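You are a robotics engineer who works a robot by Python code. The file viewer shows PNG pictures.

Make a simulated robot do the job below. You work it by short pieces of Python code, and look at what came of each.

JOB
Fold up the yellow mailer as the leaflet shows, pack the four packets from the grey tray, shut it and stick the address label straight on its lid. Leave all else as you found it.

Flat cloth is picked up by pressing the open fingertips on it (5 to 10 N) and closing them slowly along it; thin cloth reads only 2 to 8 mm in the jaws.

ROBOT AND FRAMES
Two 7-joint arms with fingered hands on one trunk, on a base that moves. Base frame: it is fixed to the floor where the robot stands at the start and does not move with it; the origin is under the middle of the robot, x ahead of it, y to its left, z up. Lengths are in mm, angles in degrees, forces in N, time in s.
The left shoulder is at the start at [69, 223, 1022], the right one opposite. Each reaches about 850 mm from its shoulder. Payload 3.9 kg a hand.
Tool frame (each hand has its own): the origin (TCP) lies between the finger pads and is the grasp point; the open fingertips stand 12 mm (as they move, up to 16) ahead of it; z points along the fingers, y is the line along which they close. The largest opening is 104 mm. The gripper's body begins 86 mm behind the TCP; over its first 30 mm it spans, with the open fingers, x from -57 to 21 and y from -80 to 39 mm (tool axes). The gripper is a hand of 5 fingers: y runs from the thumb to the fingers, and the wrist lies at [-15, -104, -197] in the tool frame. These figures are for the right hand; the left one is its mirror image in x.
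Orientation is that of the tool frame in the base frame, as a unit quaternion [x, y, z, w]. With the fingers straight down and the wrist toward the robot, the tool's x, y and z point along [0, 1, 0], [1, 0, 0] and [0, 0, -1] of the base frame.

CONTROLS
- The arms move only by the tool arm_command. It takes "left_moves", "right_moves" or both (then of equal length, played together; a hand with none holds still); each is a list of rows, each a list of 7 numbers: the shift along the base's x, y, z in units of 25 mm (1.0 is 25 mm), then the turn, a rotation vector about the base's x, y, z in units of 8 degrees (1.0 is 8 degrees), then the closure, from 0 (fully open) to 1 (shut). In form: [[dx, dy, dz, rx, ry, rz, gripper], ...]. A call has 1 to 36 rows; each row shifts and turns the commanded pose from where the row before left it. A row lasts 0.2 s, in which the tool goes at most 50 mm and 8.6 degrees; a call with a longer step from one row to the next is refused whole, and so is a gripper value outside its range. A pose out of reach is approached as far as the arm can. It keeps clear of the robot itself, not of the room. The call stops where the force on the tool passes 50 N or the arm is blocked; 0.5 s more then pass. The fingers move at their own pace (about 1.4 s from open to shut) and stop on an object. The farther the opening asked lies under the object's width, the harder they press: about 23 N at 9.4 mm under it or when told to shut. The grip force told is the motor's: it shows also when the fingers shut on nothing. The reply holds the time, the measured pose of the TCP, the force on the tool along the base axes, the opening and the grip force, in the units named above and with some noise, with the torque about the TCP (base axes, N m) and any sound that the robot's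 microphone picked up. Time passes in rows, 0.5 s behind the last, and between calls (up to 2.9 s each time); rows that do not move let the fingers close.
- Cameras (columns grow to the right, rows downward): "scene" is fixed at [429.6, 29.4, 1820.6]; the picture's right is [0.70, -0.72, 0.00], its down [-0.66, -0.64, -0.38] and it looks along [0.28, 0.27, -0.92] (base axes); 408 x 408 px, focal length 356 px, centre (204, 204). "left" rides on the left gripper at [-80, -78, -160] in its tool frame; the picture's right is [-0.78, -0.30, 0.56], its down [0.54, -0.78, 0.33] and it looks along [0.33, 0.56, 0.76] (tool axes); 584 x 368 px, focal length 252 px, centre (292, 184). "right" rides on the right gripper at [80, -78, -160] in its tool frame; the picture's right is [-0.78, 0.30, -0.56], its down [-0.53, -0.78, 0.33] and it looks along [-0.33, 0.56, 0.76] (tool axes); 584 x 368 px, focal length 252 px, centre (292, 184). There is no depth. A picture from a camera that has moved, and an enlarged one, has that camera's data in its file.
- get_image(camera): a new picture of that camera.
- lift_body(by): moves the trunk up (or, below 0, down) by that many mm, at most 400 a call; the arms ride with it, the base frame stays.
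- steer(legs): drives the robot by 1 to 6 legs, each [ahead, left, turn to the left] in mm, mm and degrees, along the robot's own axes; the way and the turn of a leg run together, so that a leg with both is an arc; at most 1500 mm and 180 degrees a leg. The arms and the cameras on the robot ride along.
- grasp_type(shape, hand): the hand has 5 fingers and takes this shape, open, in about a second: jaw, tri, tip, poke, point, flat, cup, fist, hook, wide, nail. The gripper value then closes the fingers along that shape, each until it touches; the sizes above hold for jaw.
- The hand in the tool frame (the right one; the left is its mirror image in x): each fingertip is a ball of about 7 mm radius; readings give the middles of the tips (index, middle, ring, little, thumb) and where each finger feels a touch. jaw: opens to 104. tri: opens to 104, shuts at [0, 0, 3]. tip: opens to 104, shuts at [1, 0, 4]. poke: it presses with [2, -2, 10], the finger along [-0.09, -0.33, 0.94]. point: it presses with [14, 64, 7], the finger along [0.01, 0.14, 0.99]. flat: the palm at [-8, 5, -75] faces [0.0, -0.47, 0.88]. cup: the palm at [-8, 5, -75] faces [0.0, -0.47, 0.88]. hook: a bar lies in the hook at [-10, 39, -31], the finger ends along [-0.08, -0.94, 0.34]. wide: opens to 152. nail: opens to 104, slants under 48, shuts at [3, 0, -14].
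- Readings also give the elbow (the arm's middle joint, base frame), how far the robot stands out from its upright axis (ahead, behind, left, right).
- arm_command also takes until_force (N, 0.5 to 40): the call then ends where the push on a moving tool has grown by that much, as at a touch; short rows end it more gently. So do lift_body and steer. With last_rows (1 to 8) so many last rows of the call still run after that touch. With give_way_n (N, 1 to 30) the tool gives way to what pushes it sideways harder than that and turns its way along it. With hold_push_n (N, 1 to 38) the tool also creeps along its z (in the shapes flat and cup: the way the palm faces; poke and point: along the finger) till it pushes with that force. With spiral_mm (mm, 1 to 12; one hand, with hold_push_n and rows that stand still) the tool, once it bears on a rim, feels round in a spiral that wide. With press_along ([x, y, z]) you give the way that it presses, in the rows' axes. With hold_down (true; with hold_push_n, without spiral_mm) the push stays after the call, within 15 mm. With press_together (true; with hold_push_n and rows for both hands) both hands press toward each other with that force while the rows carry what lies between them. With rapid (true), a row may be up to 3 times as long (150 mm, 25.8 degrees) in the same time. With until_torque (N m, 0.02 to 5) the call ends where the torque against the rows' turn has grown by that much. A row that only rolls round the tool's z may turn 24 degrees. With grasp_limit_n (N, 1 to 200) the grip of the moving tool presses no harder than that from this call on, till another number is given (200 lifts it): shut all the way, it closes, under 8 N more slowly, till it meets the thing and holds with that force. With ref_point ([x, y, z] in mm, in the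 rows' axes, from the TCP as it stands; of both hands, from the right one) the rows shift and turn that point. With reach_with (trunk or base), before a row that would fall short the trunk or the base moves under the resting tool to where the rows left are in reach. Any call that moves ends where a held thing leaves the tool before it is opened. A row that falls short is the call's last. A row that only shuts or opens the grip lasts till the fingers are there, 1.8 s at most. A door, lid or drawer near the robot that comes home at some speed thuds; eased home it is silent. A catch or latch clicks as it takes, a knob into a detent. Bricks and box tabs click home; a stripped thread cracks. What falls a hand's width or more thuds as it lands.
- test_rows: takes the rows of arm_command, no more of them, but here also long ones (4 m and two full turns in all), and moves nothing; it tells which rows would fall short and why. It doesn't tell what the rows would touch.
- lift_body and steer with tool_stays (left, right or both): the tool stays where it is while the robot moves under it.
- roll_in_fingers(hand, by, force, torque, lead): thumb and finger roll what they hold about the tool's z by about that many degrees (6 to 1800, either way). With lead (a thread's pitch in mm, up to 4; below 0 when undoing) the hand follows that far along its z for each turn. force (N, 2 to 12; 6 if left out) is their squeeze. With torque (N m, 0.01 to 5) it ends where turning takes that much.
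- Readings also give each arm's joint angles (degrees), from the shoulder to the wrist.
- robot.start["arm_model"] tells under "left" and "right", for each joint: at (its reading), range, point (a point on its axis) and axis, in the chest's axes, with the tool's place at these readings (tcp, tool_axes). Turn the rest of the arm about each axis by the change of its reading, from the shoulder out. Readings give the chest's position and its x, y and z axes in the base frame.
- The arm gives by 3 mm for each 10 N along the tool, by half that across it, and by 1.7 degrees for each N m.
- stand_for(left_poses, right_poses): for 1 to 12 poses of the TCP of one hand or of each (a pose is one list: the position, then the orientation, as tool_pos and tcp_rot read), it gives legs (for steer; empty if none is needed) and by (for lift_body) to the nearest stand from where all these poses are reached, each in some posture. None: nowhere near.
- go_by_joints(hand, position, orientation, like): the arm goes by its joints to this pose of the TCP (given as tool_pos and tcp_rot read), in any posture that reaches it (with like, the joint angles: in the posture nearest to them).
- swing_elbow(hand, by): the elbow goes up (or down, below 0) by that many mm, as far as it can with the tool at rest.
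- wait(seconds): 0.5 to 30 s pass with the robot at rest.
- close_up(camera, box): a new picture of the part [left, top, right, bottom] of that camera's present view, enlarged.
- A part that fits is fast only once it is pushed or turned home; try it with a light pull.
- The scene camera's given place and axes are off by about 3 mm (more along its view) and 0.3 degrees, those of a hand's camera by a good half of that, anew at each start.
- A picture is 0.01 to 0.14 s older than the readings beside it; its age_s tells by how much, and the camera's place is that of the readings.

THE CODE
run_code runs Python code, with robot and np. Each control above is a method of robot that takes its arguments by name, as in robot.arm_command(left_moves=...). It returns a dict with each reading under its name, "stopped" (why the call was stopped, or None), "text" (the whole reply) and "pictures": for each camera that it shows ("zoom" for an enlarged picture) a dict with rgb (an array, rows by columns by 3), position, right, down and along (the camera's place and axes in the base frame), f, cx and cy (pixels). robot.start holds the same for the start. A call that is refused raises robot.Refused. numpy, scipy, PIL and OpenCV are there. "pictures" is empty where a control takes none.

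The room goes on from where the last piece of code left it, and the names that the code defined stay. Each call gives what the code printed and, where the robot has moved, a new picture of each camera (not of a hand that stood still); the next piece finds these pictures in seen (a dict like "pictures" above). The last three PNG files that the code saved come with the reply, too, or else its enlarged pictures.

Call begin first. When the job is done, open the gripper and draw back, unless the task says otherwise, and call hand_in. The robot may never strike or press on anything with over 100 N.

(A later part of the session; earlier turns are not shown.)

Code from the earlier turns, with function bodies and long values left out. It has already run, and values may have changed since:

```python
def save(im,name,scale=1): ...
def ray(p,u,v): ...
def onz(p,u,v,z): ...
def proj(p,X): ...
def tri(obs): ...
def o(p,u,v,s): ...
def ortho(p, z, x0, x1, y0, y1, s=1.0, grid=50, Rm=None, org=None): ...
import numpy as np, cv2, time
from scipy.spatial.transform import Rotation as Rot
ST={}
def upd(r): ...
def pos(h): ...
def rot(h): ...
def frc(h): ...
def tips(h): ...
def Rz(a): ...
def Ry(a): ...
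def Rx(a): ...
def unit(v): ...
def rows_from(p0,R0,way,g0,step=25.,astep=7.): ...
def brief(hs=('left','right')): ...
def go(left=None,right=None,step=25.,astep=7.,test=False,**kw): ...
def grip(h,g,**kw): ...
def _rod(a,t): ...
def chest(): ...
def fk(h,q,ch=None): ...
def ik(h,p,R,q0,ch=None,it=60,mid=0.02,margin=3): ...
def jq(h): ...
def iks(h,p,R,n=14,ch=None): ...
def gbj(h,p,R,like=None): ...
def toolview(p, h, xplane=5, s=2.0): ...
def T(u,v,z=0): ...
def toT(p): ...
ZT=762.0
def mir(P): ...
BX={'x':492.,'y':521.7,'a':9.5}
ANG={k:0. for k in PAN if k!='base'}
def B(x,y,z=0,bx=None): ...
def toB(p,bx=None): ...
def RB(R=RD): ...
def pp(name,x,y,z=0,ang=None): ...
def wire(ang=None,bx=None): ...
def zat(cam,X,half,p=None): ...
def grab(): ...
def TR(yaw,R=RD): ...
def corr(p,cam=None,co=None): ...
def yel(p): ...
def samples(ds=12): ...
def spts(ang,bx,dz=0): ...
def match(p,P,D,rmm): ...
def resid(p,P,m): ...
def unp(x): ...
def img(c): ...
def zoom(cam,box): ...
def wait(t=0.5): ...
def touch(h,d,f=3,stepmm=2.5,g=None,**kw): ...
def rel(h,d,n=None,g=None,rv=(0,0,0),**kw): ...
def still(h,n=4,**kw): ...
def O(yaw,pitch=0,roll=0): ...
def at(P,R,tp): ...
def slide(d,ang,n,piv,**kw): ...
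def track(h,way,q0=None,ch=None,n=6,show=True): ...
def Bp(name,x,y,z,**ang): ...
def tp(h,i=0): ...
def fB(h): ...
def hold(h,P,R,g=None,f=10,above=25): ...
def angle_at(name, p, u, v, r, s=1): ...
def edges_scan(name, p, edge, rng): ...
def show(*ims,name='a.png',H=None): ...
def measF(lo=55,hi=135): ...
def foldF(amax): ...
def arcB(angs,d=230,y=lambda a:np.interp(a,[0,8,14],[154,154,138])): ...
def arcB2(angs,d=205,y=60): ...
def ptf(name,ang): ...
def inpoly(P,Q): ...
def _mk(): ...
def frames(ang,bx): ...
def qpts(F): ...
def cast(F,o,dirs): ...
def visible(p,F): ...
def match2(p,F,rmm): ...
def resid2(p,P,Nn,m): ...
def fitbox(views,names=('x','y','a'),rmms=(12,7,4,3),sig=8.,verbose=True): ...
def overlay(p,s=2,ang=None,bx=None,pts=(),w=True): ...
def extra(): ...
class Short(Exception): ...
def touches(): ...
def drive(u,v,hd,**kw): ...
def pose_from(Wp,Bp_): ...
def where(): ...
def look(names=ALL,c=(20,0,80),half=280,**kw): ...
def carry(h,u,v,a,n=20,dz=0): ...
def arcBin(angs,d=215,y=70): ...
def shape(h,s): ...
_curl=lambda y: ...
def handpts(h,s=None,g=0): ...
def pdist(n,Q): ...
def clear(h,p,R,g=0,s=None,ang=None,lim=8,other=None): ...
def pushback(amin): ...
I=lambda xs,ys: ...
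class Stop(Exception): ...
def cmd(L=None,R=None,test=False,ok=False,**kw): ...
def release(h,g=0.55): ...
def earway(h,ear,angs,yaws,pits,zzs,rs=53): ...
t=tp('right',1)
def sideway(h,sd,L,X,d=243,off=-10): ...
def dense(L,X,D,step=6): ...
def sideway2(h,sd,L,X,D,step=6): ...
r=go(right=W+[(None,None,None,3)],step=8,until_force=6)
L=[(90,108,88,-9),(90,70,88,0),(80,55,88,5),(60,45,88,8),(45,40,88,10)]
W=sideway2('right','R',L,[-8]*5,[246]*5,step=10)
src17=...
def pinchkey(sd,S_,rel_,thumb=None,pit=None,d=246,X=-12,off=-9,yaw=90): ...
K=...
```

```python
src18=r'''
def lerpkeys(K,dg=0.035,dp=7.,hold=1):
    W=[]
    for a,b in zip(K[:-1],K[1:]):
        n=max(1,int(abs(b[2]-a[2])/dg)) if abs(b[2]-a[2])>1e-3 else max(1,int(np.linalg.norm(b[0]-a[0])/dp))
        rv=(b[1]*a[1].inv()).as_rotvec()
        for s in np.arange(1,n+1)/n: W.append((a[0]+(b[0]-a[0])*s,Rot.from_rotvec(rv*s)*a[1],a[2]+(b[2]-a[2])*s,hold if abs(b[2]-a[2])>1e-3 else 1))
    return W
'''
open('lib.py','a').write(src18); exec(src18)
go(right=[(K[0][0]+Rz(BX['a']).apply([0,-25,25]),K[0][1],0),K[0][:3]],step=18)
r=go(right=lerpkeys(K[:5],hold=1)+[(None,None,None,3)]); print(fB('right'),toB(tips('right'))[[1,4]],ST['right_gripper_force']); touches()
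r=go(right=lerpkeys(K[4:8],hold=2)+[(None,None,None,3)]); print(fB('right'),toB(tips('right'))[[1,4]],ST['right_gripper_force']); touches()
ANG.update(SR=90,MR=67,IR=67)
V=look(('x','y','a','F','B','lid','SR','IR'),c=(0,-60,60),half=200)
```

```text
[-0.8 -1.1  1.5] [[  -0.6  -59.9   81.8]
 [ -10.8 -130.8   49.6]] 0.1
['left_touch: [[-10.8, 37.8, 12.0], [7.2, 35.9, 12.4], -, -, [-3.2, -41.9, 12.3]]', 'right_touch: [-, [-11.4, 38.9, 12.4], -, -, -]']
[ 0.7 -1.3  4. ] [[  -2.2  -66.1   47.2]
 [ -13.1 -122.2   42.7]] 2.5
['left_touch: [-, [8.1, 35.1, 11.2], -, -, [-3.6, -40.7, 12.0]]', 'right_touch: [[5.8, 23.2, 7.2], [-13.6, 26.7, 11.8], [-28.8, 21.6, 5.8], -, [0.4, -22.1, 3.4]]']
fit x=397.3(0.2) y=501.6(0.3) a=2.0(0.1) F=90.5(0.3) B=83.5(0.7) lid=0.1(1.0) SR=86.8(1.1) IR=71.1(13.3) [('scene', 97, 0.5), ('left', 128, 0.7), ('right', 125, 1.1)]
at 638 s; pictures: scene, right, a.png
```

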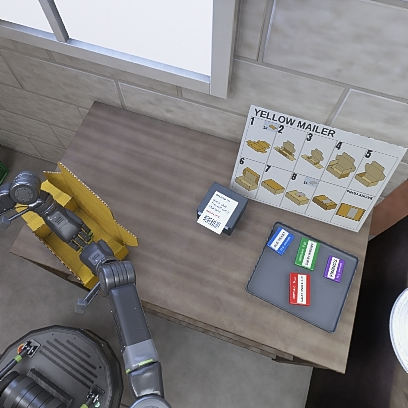

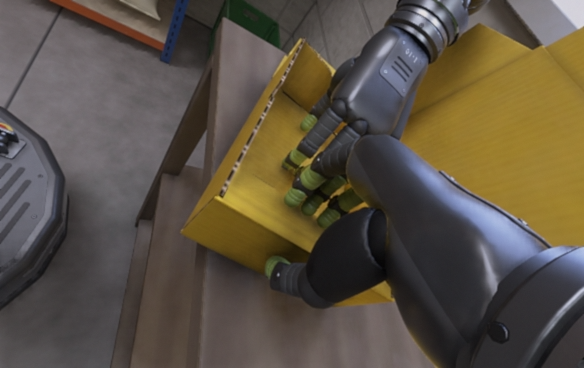

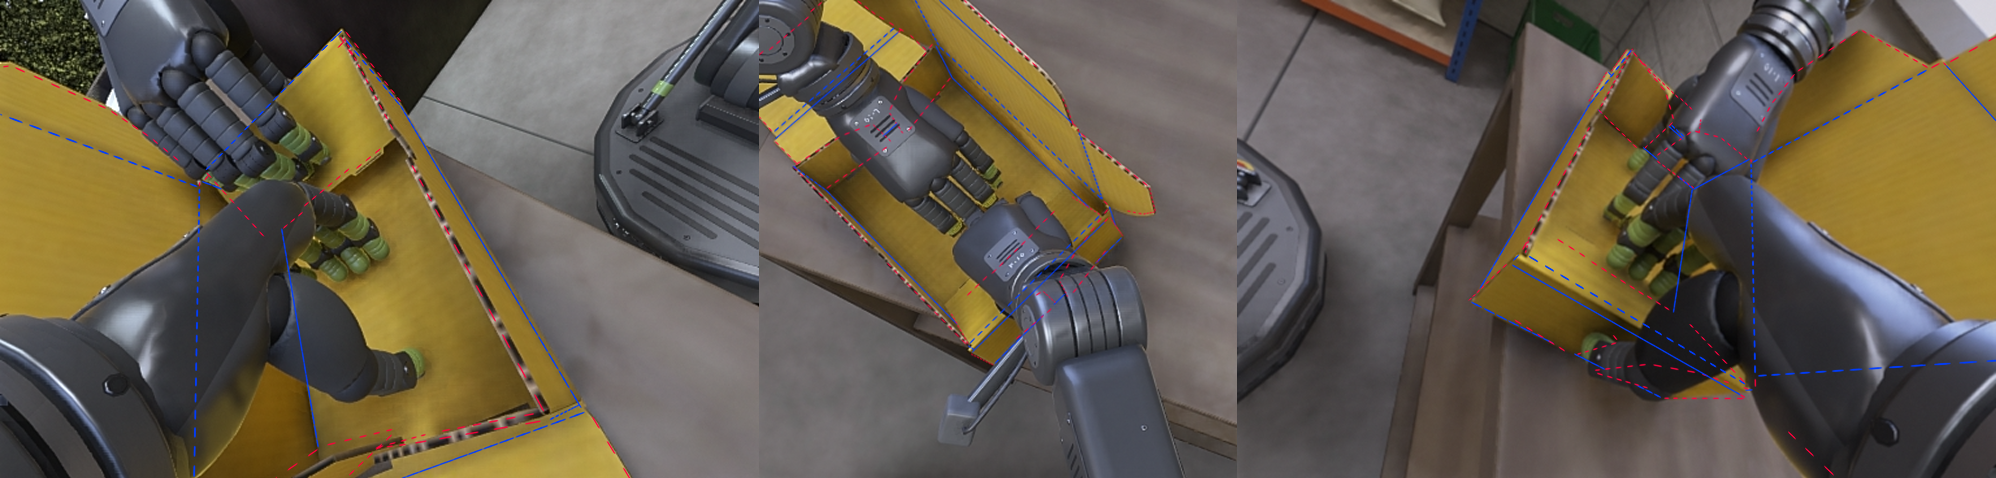

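```python
r=go(right=lerpkeys(K[7:],hold=2)+[(None,None,None,3)],until_force=14); print(r['stopped'],fB('right'),toB(tips('right'))[[1,4]],ST['right_gripper_force'],ST['right_gripper_width']); touches()
ANG.update(SR=90,MR=88,IR=88)
V=look(('x','y','a','F','B','lid','SR','IR'),c=(0,-60,60),half=200)
z=zat('left',B(-10,-105,30),60); show(overlay(z,1.5,w=False),overlay(z,1.5),name='b.png')
```

```text
stopped in row 16 (right hand): the force on the tool changed by as much as was asked; the commanded pose now lies on the row's line, as far along as the tool got [-2.2 -2.2  3.9] [[   0.5  -92.3   29.3]
 [ -11.2 -124.1   33.6]] 23.0 22.3
['left_touch: [-, [7.6, 33.7, 12.0], -, -, [-3.6, -42.1, 12.6]]', 'right_touch: [[5.8, 11.6, 3.8], [-13.5, 12.9, 6.7], [-28.1, 11.1, 2.9], -, [-0.2, -9.3, 0.4]]']
fit x=397.3(0.2) y=501.8(0.4) a=2.2(0.1) F=90.6(0.3) B=83.5(0.8) lid=0.4(1.1) SR=83.4(1.0) IR=78.6(15.4) [('scene', 85, 0.5), ('left', 132, 1.5), ('right', 108, 0.8)]
at 642 s; pictures: scene, right, a.png, b.png
```

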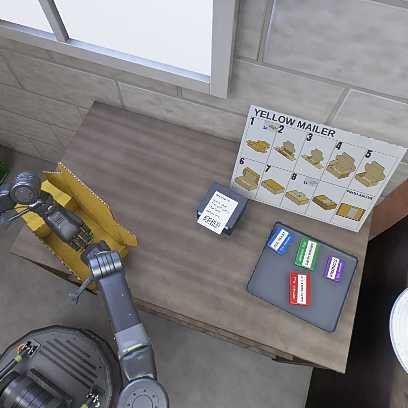

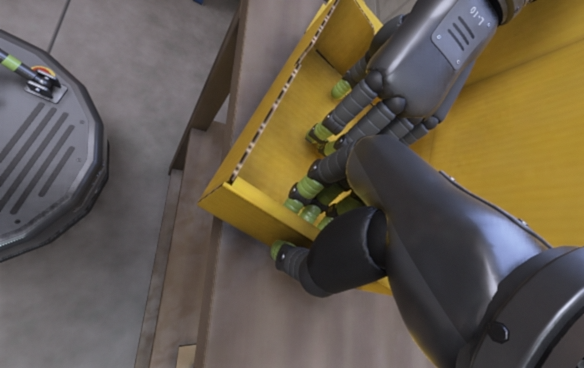

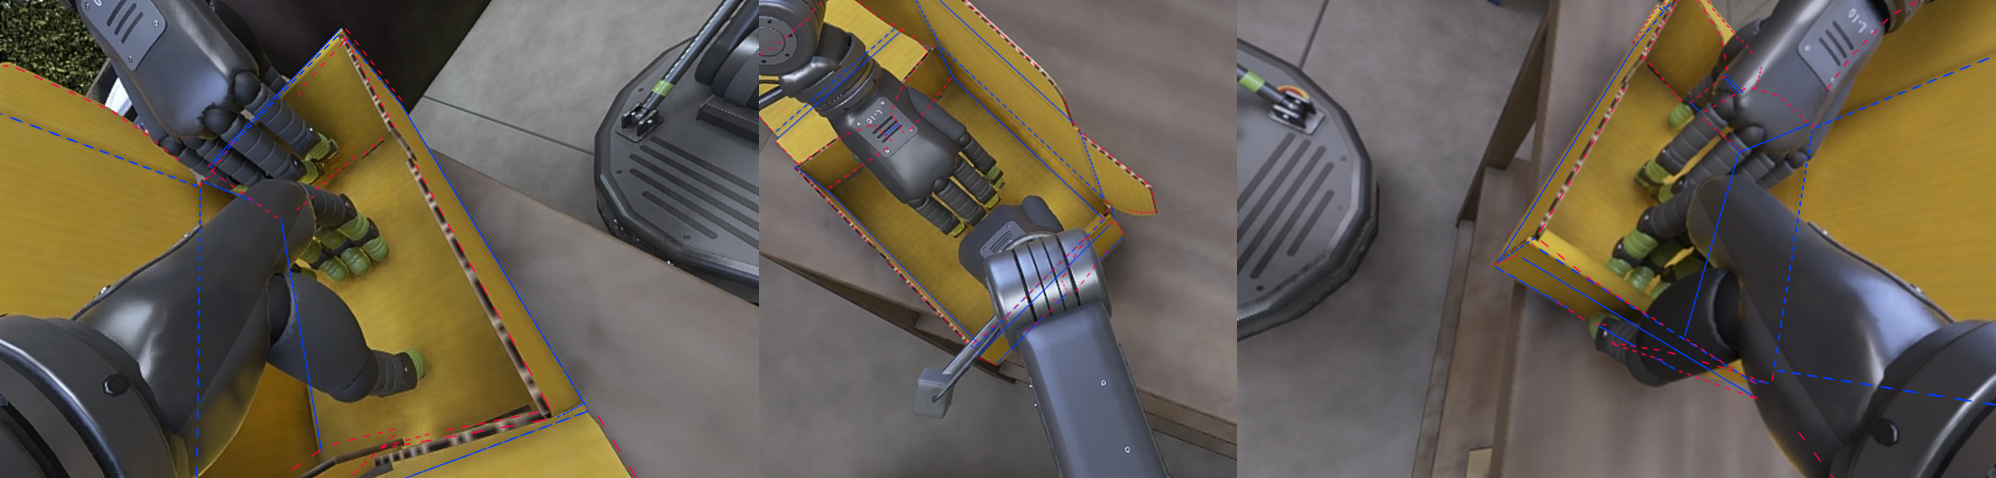

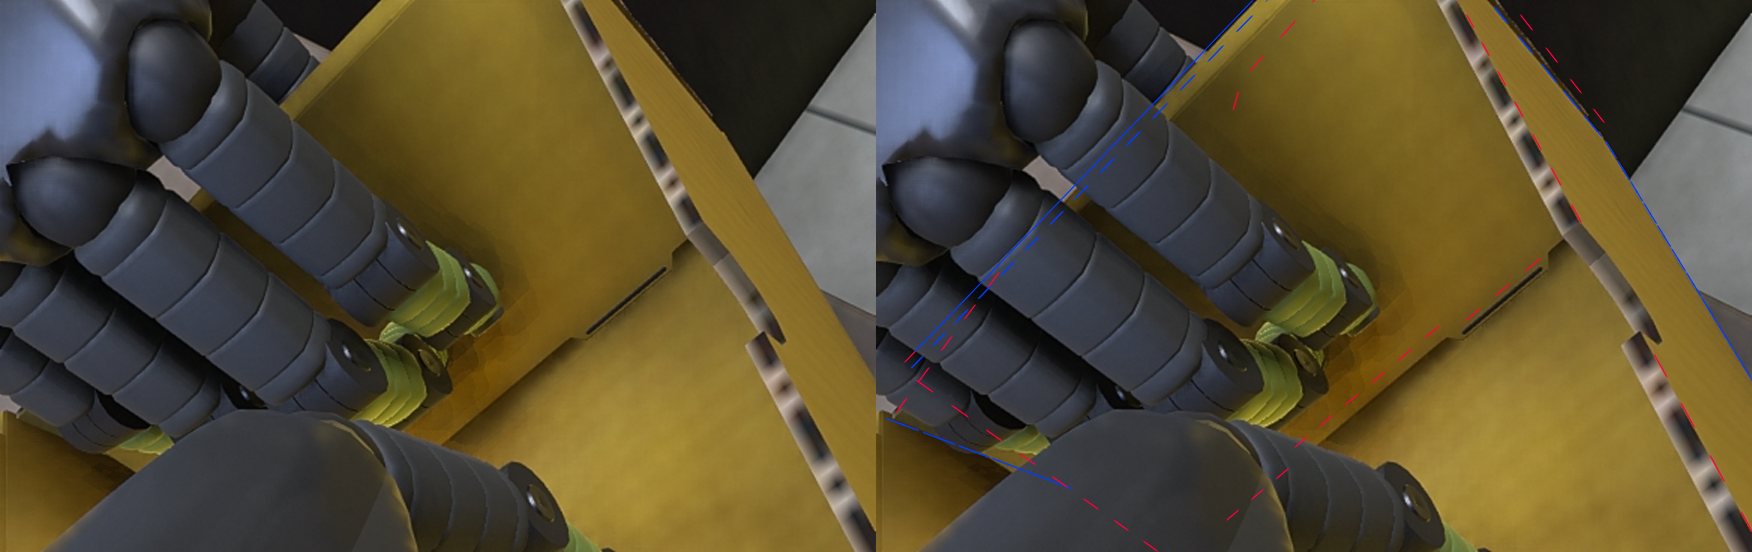

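```python
z1=zat('right',B(-70,-115,50),45); z2=zat('left',B(-40,-95,3),30); z3=zat('scene',B(0,-115,50),110)
show(overlay(z1,1.5,w=False),overlay(z1,1.5),name='a.png');show(overlay(z2,1.5,w=False),overlay(z3,1.5,w=False),name='b.png')
print(toB(z1['position']),toB(z2['position'])); print(ST['text'])
```

```text
[ -93.4 -162.8  198.3] [-91.8 111.4 174.2]
time: 642.2
left_tool_pos: [386.0, 535.9, 774.7]
left_tcp_rot: [1.0, 0.016, 0.004, 0.001]
left_contact_force: [-0.5, -0.3, 21.1]
left_still pressing with: 20
left_torque: [0.45, 0.06, 0.02]
left_gripper_width: 57.7
left_gripper_force: 0.0
left_shape: jaw
left_fingertips: [[-6.5, 34.7, 2.1], [10.7, 34.2, 4.3], [26.5, 36.8, 2.3], [42.8, 37.7, -12.1], [-0.3, -36.6, 3.0]]
left_touch: [-, [7.6, 33.7, 12.0], -, -, [-3.6, -42.1, 12.6]]
left_joint angles: [57.4, 19.2, -47.5, 71.6, 80.6, -84.2, -65.0]
left_elbow: [109.0, 738.8, 930.5]
right_tool_pos: [390.6, 392.1, 795.4]
right_tcp_rot: [-0.017, 0.998, -0.066, 0.006]
right_contact_force: [-2.1, -2.3, 3.9]
right_torque: [0.14, 0.01, 0.06]
right_gripper_width: 22.3
right_gripper_force: 23.0
right_shape: jaw
right_fingertips: [[5.6, 15.5, 2.0], [-11.0, 17.3, 1.9], [-28.5, 16.1, -1.0], [-43.1, 17.9, -11.7], [0.6, -14.8, 1.8]]
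right_touch: [[5.8, 11.6, 3.8], [-13.5, 12.9, 6.7], [-28.1, 11.1, 2.9], -, [-0.2, -9.3, 0.4]]
right_joint angles: [84.2, 35.6, -93.3, 91.5, 93.4, -53.6, -27.8]
right_elbow: [283.0, 47.6, 1059.6]
right joints allow a turn about the tool's z of: [190.0, -140.0]
trunk travel left (down, up): [-232.0, 160.0]
robot x, y, heading: [-103.0, 367.5, 12.6]
stands out: [603.0, 403.0, 397.0, 467.0]
chest position: [-108.1, 361.9, 1115.8]
chest axes: [[0.9716, 0.2178, -0.092], [-0.2187, 0.9758, 0.001], [0.09, 0.0192, 0.9958]]
stopped in row 16 (right hand): the force on the tool changed by as much as was asked; the commanded pose now lies on the row's line, as far along as the tool got
at 642 s; pictures: a.png, b.png
```

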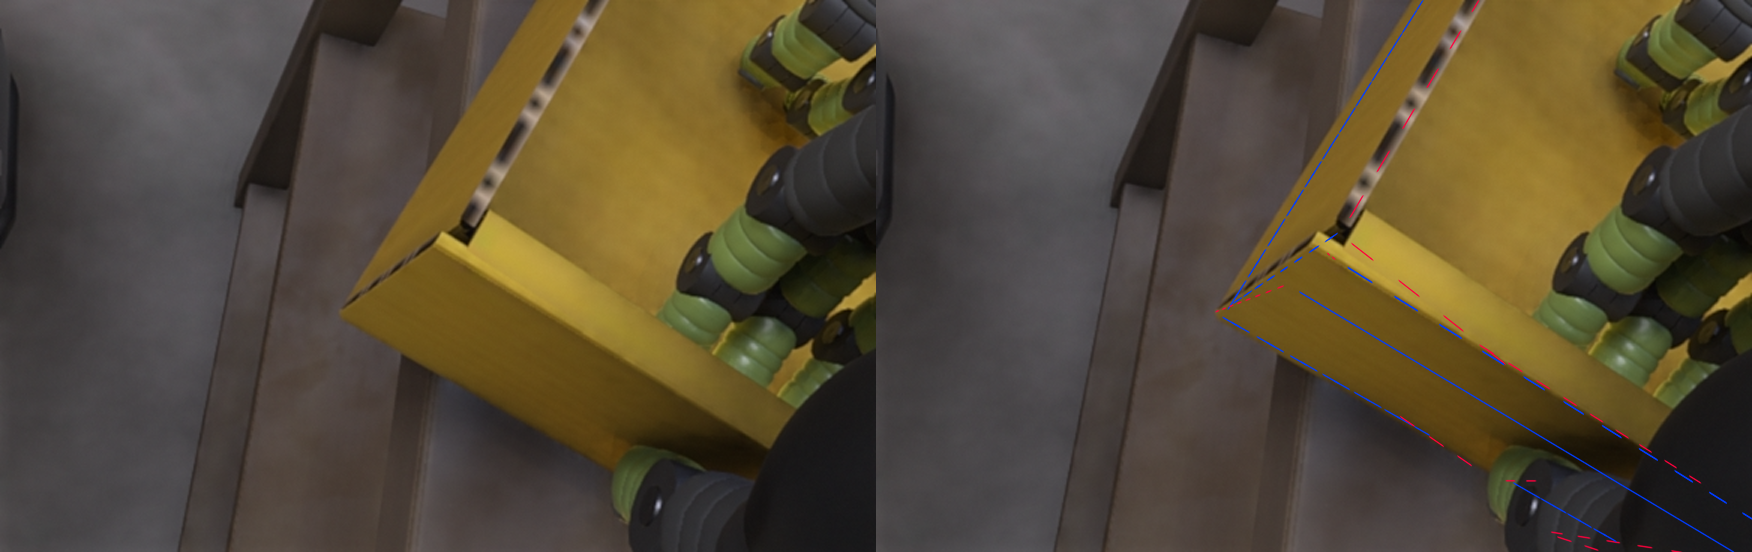

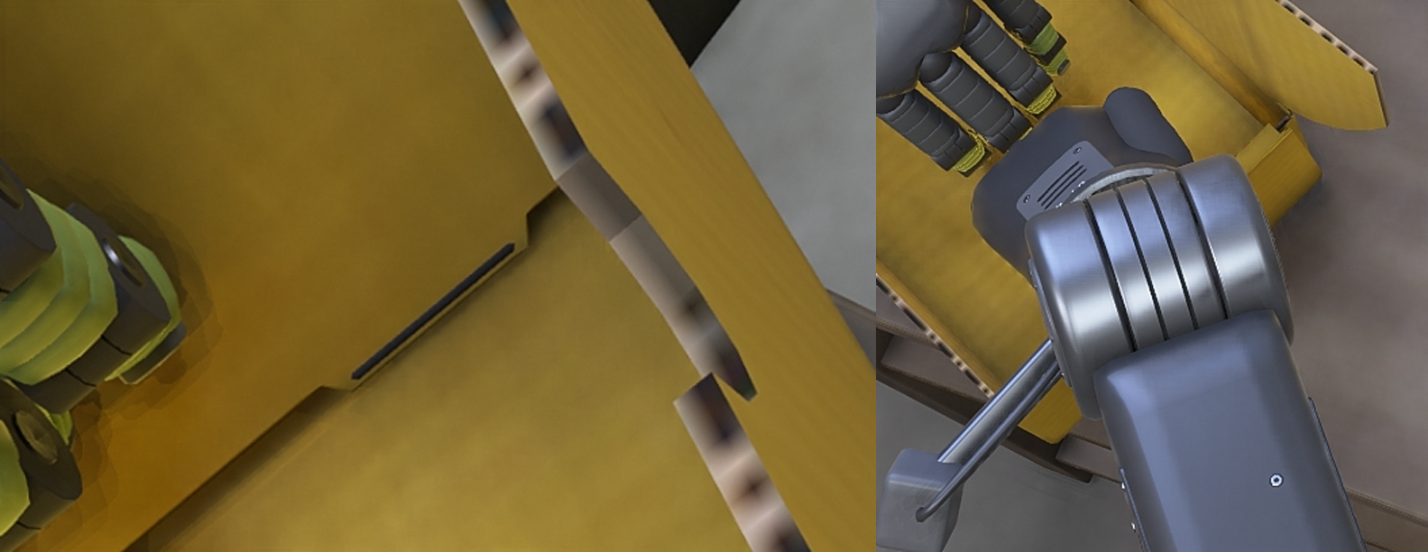

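```python
def onX(p,u,v,X,s=1.5):
    o,d=ray(p,u/s,v/s); o=toB(o); d=Rz(-BX['a']).apply(d); return o+d*(X-o[0])/d[0]
def onZ(p,u,v,z,s=1.5): return toB(onz(p,u/s,v/s,ZT+z))
print('tab',onZ(z2,350,388,1),onZ(z2,528,246,1),onX(z2,350,388,-26),onX(z2,528,246,-52))
print('edge',onZ(z2,320,386,4),onZ(z2,527,212,4),onZ(z2,130,545,4))
print('outer top front corner',onX(z1,441,233,-76),onZ(z1,441,233,72),'bottom',onZ(z1,341,311,-1))
print('inner top',onZ(z1,468,245,73),'inner tip',onZ(z1,488,210,4))
pl=img('left')
for a in [(90,80,80),(90,82,83),(88,80,82)]:
    an={'SR':a[0],'MR':a[1],'IR':a[2]}
    print(a,pp('IR',-52,-267,-1.5,an),pp('IR',-69,-264,-1.5,an),proj(z2,B(*pp('IR',-52,-267,-1.5,an)))*1.5,proj(z1,B(*pp('IR',-69,-264,-1.5,an)))*1.5)
```

```text
tab [-24.6 -92.7   1. ] [-49.9 -92.    1. ] [-26.  -88.5   4.5] [-52.  -81.9   9.6]
edge [-22.6 -92.6   4. ] [-52.2 -92.8   4. ] [  6.7 -92.5   4. ]
outer top front corner [ -76.  -115.5   69.3] [ -76.4 -116.5   72. ] bottom [ -75.6 -115.8   -1. ]
inner top [ -72.4 -116.3   73. ] inner tip [-60.9 -81.1   4. ]
(90, 80, 80) [-52.  -83.9   4.5] [-69.  -84.9   7.3] [548.8 261.3] [453.6 199.7]
(90, 82, 83) [-52.  -89.8   2.3] [-69.  -90.6   5.2] [542.8 238.9] [437.6 223.3]
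(88, 80, 82) [-52.  -86.4   4.7] [-69.  -87.5   7.5] [540.3 245.6] [448.1 208.9]
at 642 s; pictures: none, as the robot has not moved
```

```python
def st(h='right'): print('F',fB(h),'w',ST[h+'_gripper_width'],'gf',ST[h+'_gripper_force'],'tips',toB(tips(h))[[0,1,2,4]].round(1).tolist())
grip('right',0.72); still('right',3); st()
R1=O(90,-8)
go(right=[(B(-12,-106,17),R1,0.72)],step=4); still('right',2); st()
r=grip('right',1.0); still('right',4); st(); touches()
z2=zat('left',B(-40,-95,3),45); show(overlay(z2,1.5,w=False))
```

```text
F [0.4 1.4 1.3] w 29.6 gf 0.1 tips [[-17.7, -88.5, 26.5], [0.8, -88.4, 25.9], [16.2, -88.2, 30.0], [-10.7, -132.7, 33.4]]
F [-0.2  1.1  1.5] w 28.5 gf 0.2 tips [[-18.5, -84.1, 9.1], [-1.4, -82.7, 9.3], [14.7, -83.0, 12.6], [-12.4, -126.4, 16.9]]
F [-0.5 -9.2  1.8] w 19.6 gf 22.9 tips [[-16.8, -97.3, 11.4], [0.8, -95.0, 10.0], [15.6, -96.6, 14.3], [-11.3, -123.6, 15.3]]
['left_touch: [[-10.3, 37.8, 11.6], [7.8, 35.8, 11.8], -, -, [-3.9, -40.2, 10.7]]', 'right_touch: [[6.1, 9.1, 4.4], [-11.5, 9.2, 3.3], [-27.5, 7.9, -0.3], -, [0.2, -8.4, 0.0]]']
at 650 s; pictures: scene, right, a.png
```

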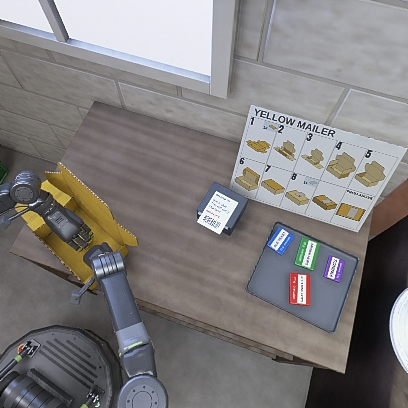

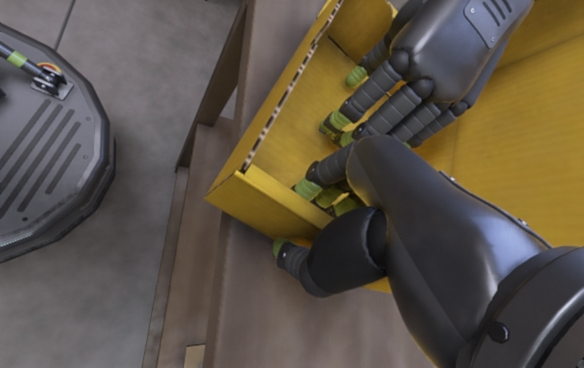

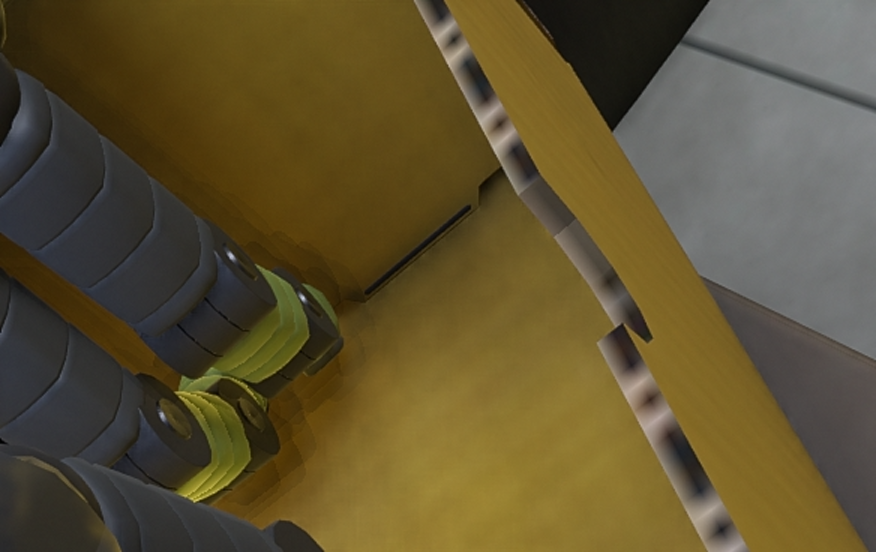

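```python
print(onZ(z2,362,302,1),onZ(z2,480,207,1))
for i in range(4):
    r=rel('right',Rz(BX['a']).apply([0,-2,0]),n=1); still('right',2); st()
    if ST['right_gripper_width']<12: break
z2=zat('left',B(-40,-100,3),45); show(overlay(z2,1.5,w=False))
```

```text
[ -25.2 -104.6    1. ] [ -50.8 -103.9    1. ]
F [-0.5 -8.7  1.9] w 14.5 gf 23.0 tips [[-17.0, -102.4, 11.5], [-0.6, -99.6, 12.5], [16.6, -101.5, 14.6], [-11.6, -120.8, 15.1]]
F [-0.9 -5.9  0.9] w 11.1 gf 23.3 tips [[-17.2, -102.5, 10.3], [-0.9, -101.8, 11.4], [16.5, -101.2, 14.9], [-11.7, -120.6, 15.5]]
at 653 s; pictures: scene, right, a.png
```

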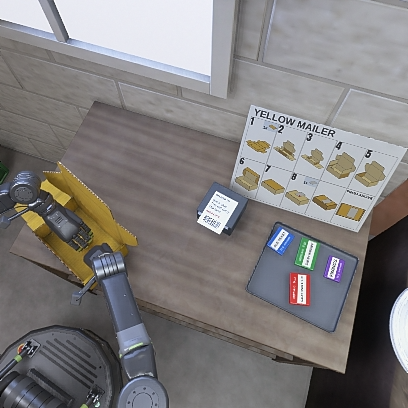

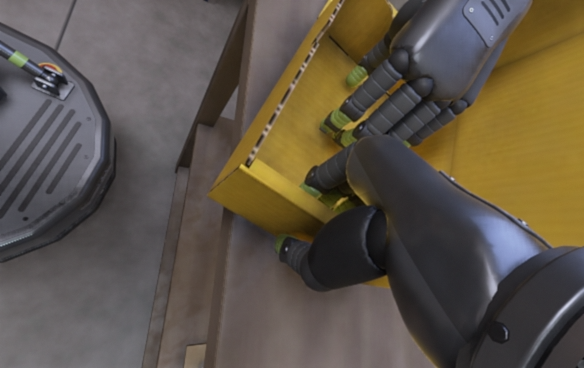

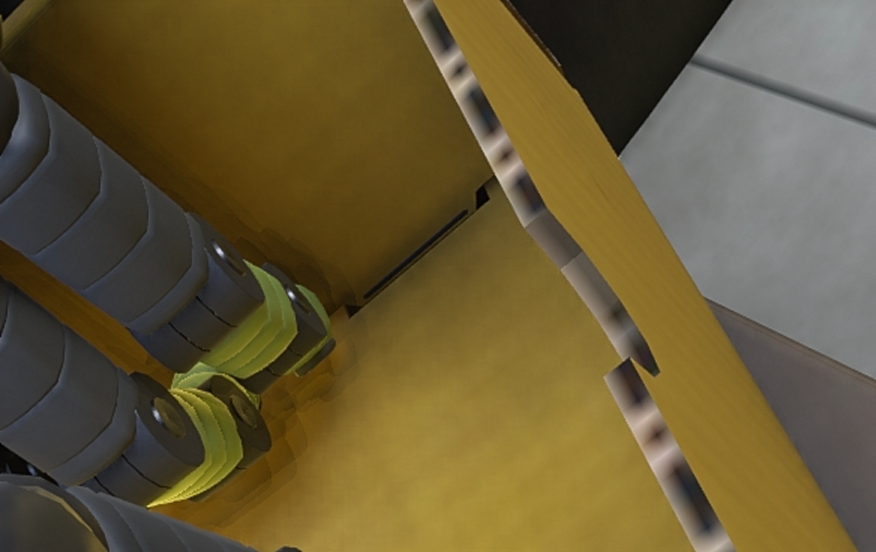

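```python
for i in range(2):
    r=rel('right',Rz(BX['a']).apply([0,-2,0]),n=1); still('right',3); st()
r=rel('right',[0,0,-2],n=2); still('right',3); st(); touches()
print([k for k in r.keys()])
z2=zat('left',B(-40,-105,3),35); show(overlay(z2,1.5,w=False))
```

```text
F [ 1.9 -2.3  0.1] w 12.4 gf 23.0 tips [[-18.4, -102.2, 11.0], [-2.8, -101.3, 12.4], [14.3, -100.8, 14.8], [-12.5, -121.6, 15.4]]
F [ 1.  -0.1 -2.4] w 11.3 gf 23.1 tips [[-18.3, -102.2, 11.5], [-2.1, -101.0, 12.7], [14.2, -100.9, 15.3], [-11.0, -121.2, 16.1]]
F [ 2.1 -0.7  2. ] w 10.7 gf 22.5 tips [[-18.4, -102.0, 11.2], [-1.9, -101.9, 12.8], [14.1, -100.6, 15.1], [-11.1, -121.0, 15.8]]
['left_touch: [[-9.3, 37.5, 12.3], [7.8, 35.2, 11.1], -, -, [-3.8, -40.8, 11.4]]', 'right_touch: [[5.3, 5.3, 3.4], [-10.0, 6.0, 1.7], [-27.7, 5.3, 0.4], -, [-0.3, -3.7, 1.4]]']
['stopped', 'text', 'time', 'left_tool_pos', 'left_tcp_rot', 'left_contact_force', 'left_still pressing with', 'left_torque', 'left_gripper_width', 'left_gripper_force', 'left_shape', 'left_fingertips', 'left_touch', 'left_joint angles', 'left_elbow', 'right_tool_pos', 'right_tcp_rot', 'right_contact_force', 'right_torque', 'right_gripper_width', 'right_gripper_force', 'right_shape', 'right_fingertips', 'right_touch', 'right_joint angles', 'right_elbow', "right joints allow a turn about the tool's z of", 'trunk travel left (down, up)', 'robot x, y, heading', 'stands out', 'chest position', 'chest axes', 'pictures']
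at 658 s; pictures: scene, a.png
```

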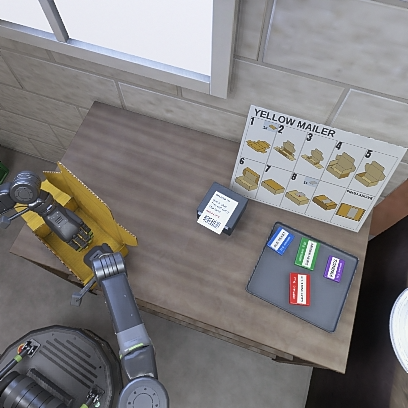

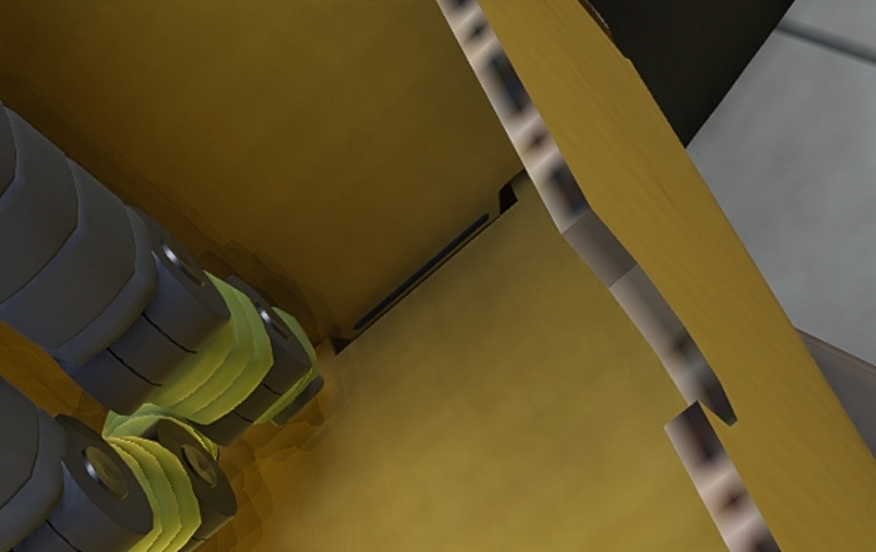

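```python
r=rel('right',[0,0,-1.5],n=2); still('right',3); st()
for g in(0.93,0.88,0.82,0.7):
    grip('right',g,ok=True); still('right',2,ok=True); st()
z2=zat('left',B(-40,-105,3),35); show(overlay(z2,1.5,w=False))
```

```text
F [ 2.3 -0.6  5.1] w 10.6 gf 23.0 tips [[-18.5, -101.7, 10.9], [-2.0, -101.6, 12.5], [14.0, -100.3, 14.9], [-12.3, -120.5, 14.1]]
F [0.8 0.4 2.8] w 9.2 gf 8.4 tips [[-17.2, -102.7, 10.4], [0.2, -102.1, 11.9], [15.9, -101.1, 13.7], [-11.3, -122.1, 13.7]]
F [-0.5  0.   1.1] w 11.4 gf 0.1 tips [[-18.4, -100.6, 8.9], [-0.8, -99.0, 11.6], [15.0, -99.3, 13.2], [-10.8, -124.0, 14.3]]
F [-0.3 -0.1 -0.2] w 18.3 gf 0.1 tips [[-18.3, -95.8, 10.2], [-0.9, -98.9, 11.7], [15.3, -96.5, 12.7], [-10.6, -125.6, 14.2]]
F [ 0.8 -2.1  3.2] w 33.1 gf 0.1 tips [[-17.7, -88.7, 9.4], [-0.8, -90.1, 9.6], [15.6, -89.0, 14.2], [-11.6, -134.3, 17.5]]
at 666 s; pictures: scene, right, a.png
```

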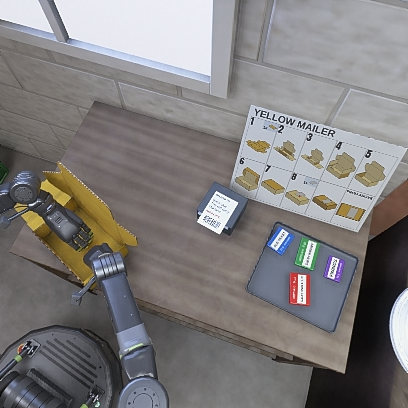

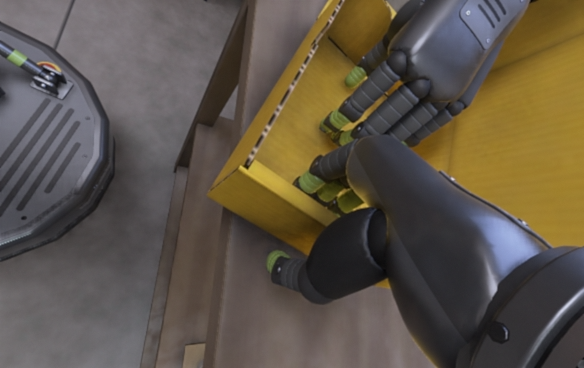

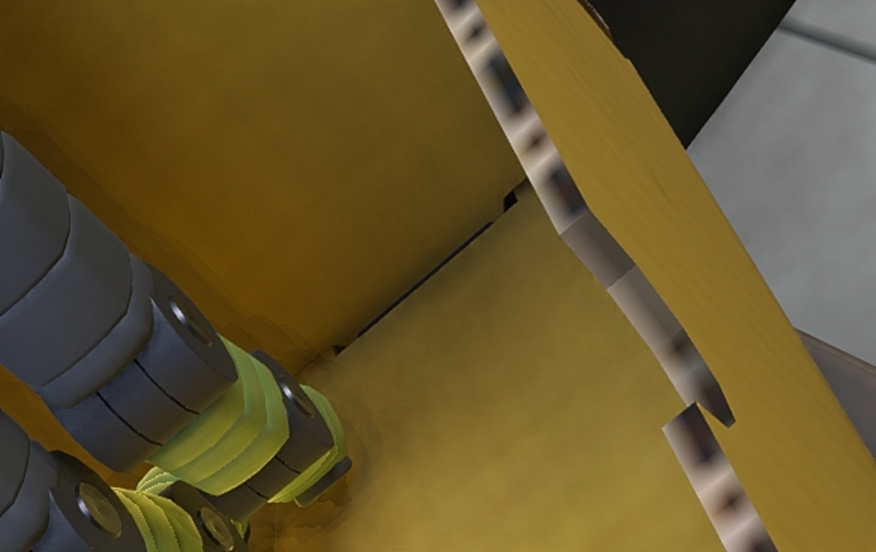

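```python
src19=r'''
LOG=[]
def upd(r):
    for k in [k for k in ST if 'touch' in k or 'pressing' in k]: del ST[k]
    for k,v in r.items():
        if k not in('pictures','text'): ST[k]=v
    ST['text']=r.get('text',''); LOG.append(ST['text'])
    for l in ST['text'].split('\n'):
        if any(w in l for w in('click','sound','heard','thud','crack')): print('  SOUND:',l)
    return r
def st(h='right'): print('F',fB(h),'w',ST[h+'_gripper_width'],'gf',ST[h+'_gripper_force'],'tips',toB(tips(h))[[0,1,2,4]].round(1).tolist())
def onX(p,u,v,X,s=1.5):
    o,d=ray(p,u/s,v/s); o=toB(o); d=Rz(-BX['a']).apply(d); return o+d*(X-o[0])/d[0]
def onZ(p,u,v,z,s=1.5): return toB(onz(p,u/s,v/s,ZT+z))
'''
open('lib.py','a').write(src19); exec(src19)
ANG.update(SR=90,MR=90,IR=90)
go(right=[(B(-12,-113,30),O(90,0),0.7),(B(-12,-113,105),O(90,0),0.7)],step=12)
grip('right',1.0,ok=True)
go(right=[(B(-8,-118,95),O(90,0),1)])
r=touch('right',[0,0,-20],9,stepmm=1.5); st(); touches()
rel('right',[0,0,25])
go(right=[(B(-30,-230,170),O(60,10),0.5)])
V=look(('x','y','a','F','B','lid','DL','DR','tuck'),c=(0,-60,60),half=200)
z2=zat('scene',B(0,-105,10),90); show(overlay(z2,1.5,w=False),overlay(zat('left',B(0,-105,3),55),1.5,w=False),name='b.png')
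```

```text
SOUND: heard: click, click
  >> heard: click, click
F [-1.7  0.2  8.3] w 0.0 gf 23.2 tips [[-15.8, -122.2, 77.0], [4.2, -119.7, 76.8], [19.5, -116.0, 79.1], [-7.2, -111.7, 82.5]]
['left_touch: [[-10.4, 36.8, 11.6], [6.7, 35.3, 11.5], -, -, [-3.8, -42.0, 11.0]]', 'right_touch: [-, [-7.2, 4.8, 2.4], -, -, -]']
fit x=397.6(0.2) y=503.4(0.3) a=2.1(0.1) F=90.8(0.3) B=80.9(1.0) lid=4.3(1.5) DL=24.1(1.8) DR=-7.1(1.0) tuck=0.4(1.2) [('scene', 113, 0.8), ('left', 152, 1.0), ('right', 199, 0.9)]
at 677 s; pictures: scene, right, a.png, b.png
```

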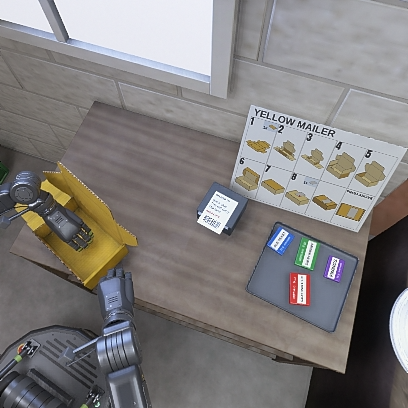

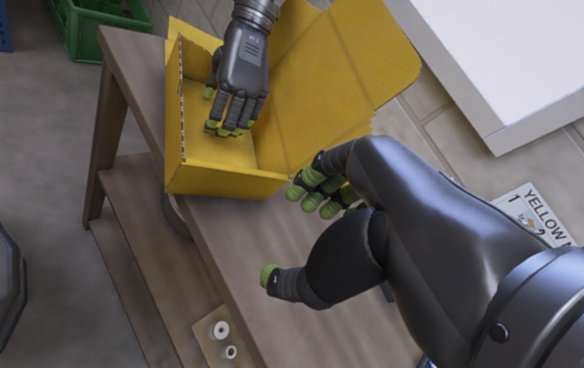

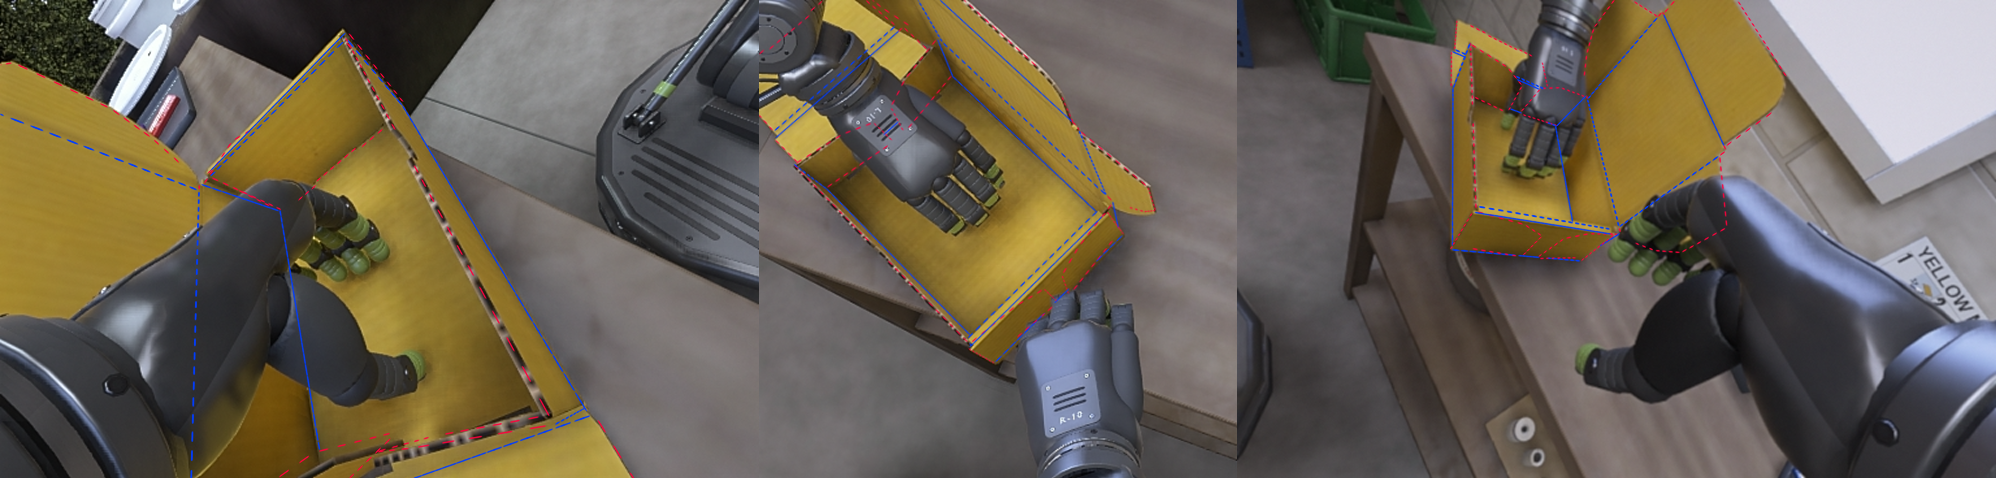

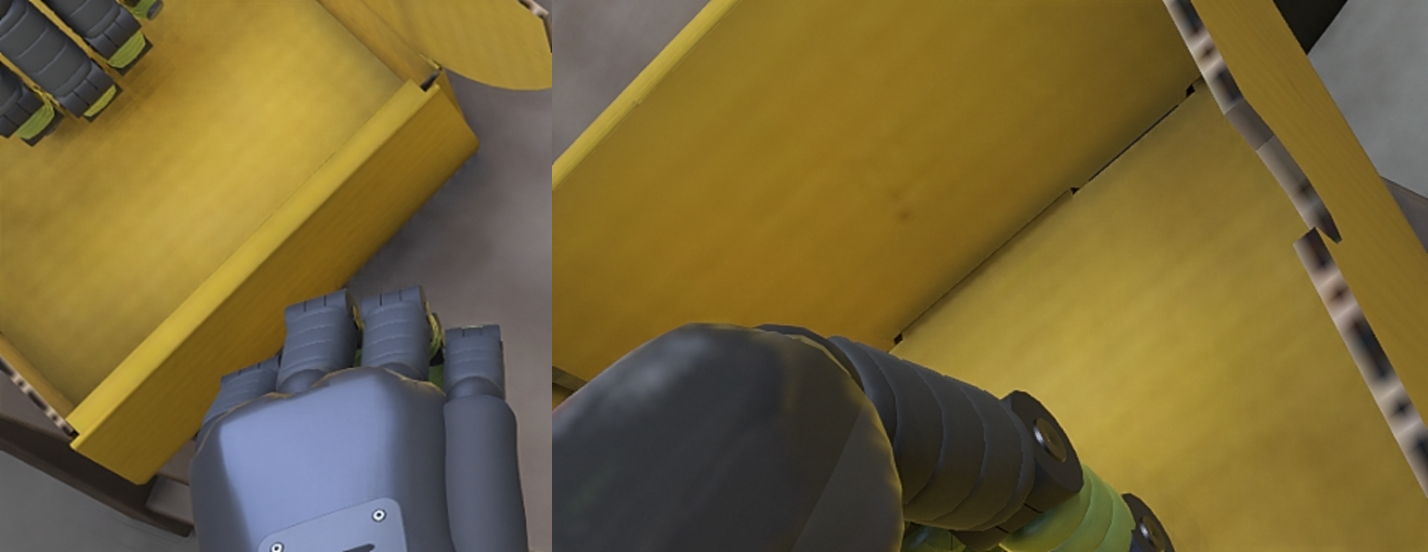

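```python
rel('left',[0,0,105])
go(left=[(B(-30,200,160),O(-65,10),0.45)])
shape('left','point')
drive(-385,-30,-23,tool_stays='both'); brief()
RR=O(90,1.2)
go(right=[(B(-15,-30,115),RR,0.2),(None,None,None,2)])
print(clear('right',B(-15,-30,12),RR,0.2))
hold('right',B(-15,-30,12),RR,0.2,f=20,above=12); print(toB(tips('right')))
V=look(); where()
RL=O(-35,35); t=tp('left',0)
keys=[dict(B=83,lid=0,DL=50),dict(B=83,lid=0,DL=25),dict(B=81,lid=-5,DL=8),dict(B=80,lid=-12,DL=-5),dict(B=79,lid=-20,DL=-18)]
WD=[(at(Bp('DL',232,150,9,**k),RL,t),RL,0) for k in keys]
for k,w in zip(keys,WD): print(toB(w[0]+RL.apply(t)),clear('left',w[0],w[1],ang={**k,'DL':min(k['DL'],26)}))
go(left=WD,test=True)
```

```text
robot at [-389.2  -30.8] -23.4
left p [361.5 699.8 921.3] F [ 0.   0.  -0.1] T [-0.03, 0.01, 0.02] w 96.1 gf 0.1 J [ 46  50 -23 103  90 -79 -32]
right p [377.5 272.5 932.4] F [ 0.   0.2 -0.3] T [-0.01, 0.01, 0.02] w 50.4 gf 0.0 J [ 87  65 -80 107 105 -49 -26]
base/thumb3:0 base/middle3:1 base/index3:1 table/thumb3:3 base/ring3:5
right p [383.3 474.3 773.1] F [-1.4  0.2 21.8] T [-0.4, 0.02, 0.0] w 82.3 gf 0.0 J [ 77  25 -87  79 101 -52 -47]
[[-20.7  20.3   9.1]
 [ -3.9  20.9   8.3]
 [ 12.7  20.1  12.1]
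 [ 26.5  21.3  27.5]
 [-14.1 -80.4   7. ]]
fit x=398.0(0.2) y=501.4(0.3) a=2.2(0.1) F=90.7(0.3) B=84.6(0.8) lid=-0.8(1.1) tuck=1.3(0.9) DL=29.3(1.2) DR=-9.7(0.8) EFL=69.6(4.5) EFR=92.0(15.6) EBL=97.6(1.4) EBR=84.6(1.3) [('scene', 122, 0.4), ('left', 212, 0.6), ('right', 134, 0.7)]
box in table frame [  96.8 -213. ] -23.0
[ 53.7 127.2 161.2] 
[ 66.5 142.  159.6] DL/index3:0 DL/index2:3
[ 91.3 148.3 157.7] DL/index3:-1 DL/index2:6
[113.8 150.6 152.1] DL/index3:-1
[136.2 150.6 141.3] DL/index3:-1
every row is in reach
at 696 s; pictures: scene, right, left, a.png
```

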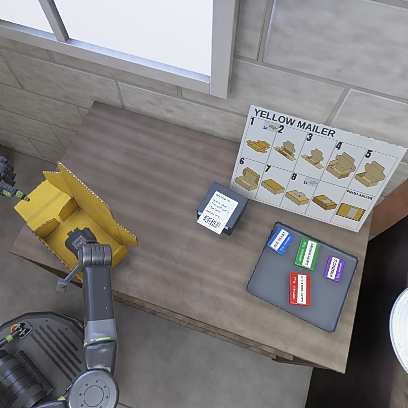

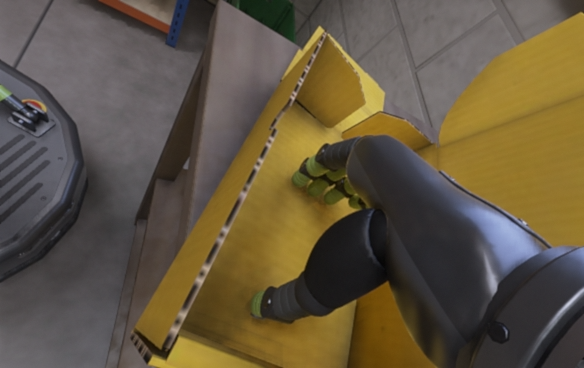

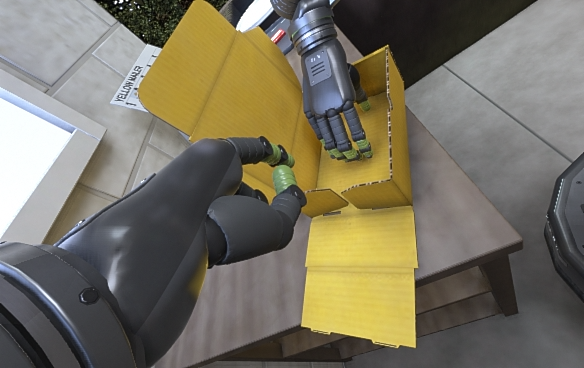

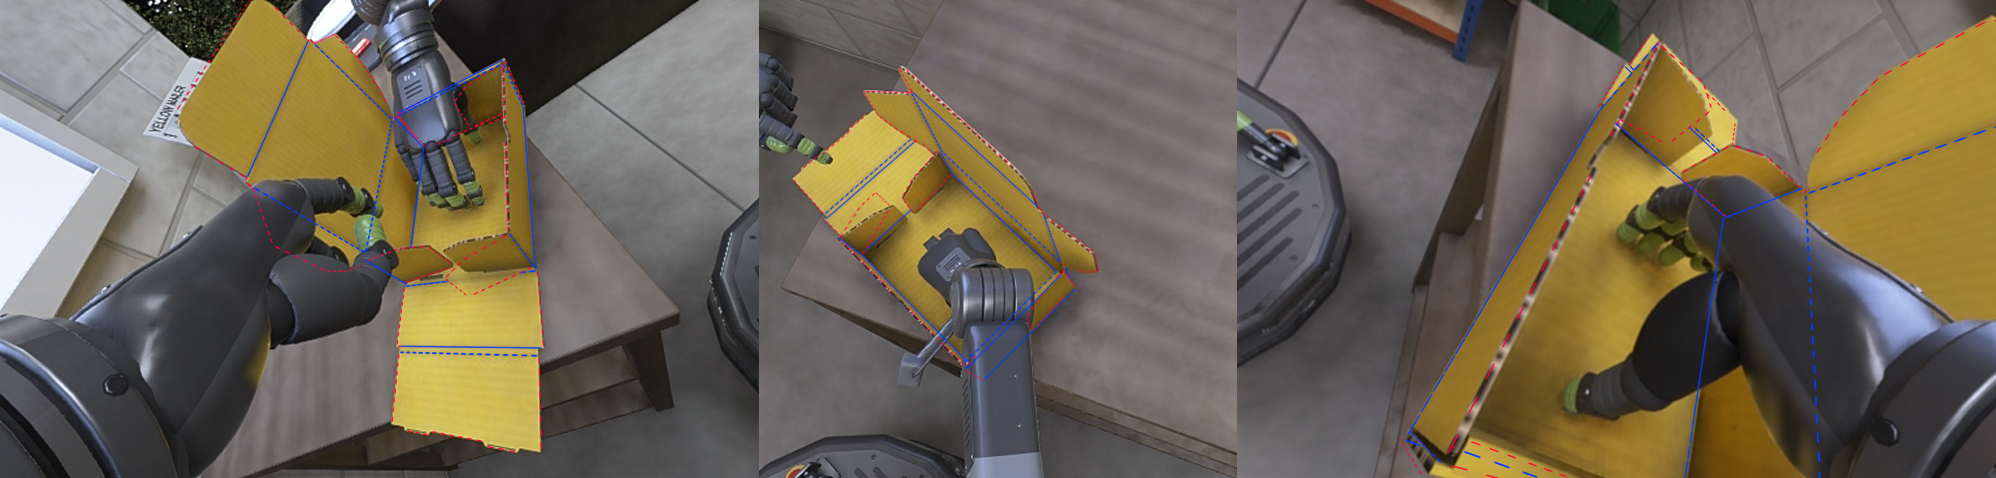

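```python
ANG.update(EFL=97,EFR=90,EBR=90)
p0=(at(B(15,135,165),RL,t),RL,0)
go(left=[p0]+WD[:1],step=15)
r=go(left=WD[1:]+[(None,None,None,3)],step=6,until_force=6); print(r['stopped'],fB('left'))
go(left=[WD[2],WD[1],p0,(at(B(-40,230,150),O(-55,20),t),O(-55,20),0)],step=15)
ANG.update(DL=8,lid=-6,B=83)
V=look(('x','y','a','F','B','lid','DL','DR','tuck'),rmms=(20,12,7,4,3))
```

```text
None [-2.  -0.4  0.5]
fit x=398.4(0.2) y=500.9(0.3) a=2.2(0.1) F=90.6(0.3) B=84.7(0.5) lid=-1.9(0.9) DL=-16.8(0.7) DR=-11.8(0.8) tuck=-1.4(1.0) [('scene', 150, 0.6), ('left', 201, 0.9), ('right', 135, 0.7)]
at 708 s; pictures: scene, left, a.png
```

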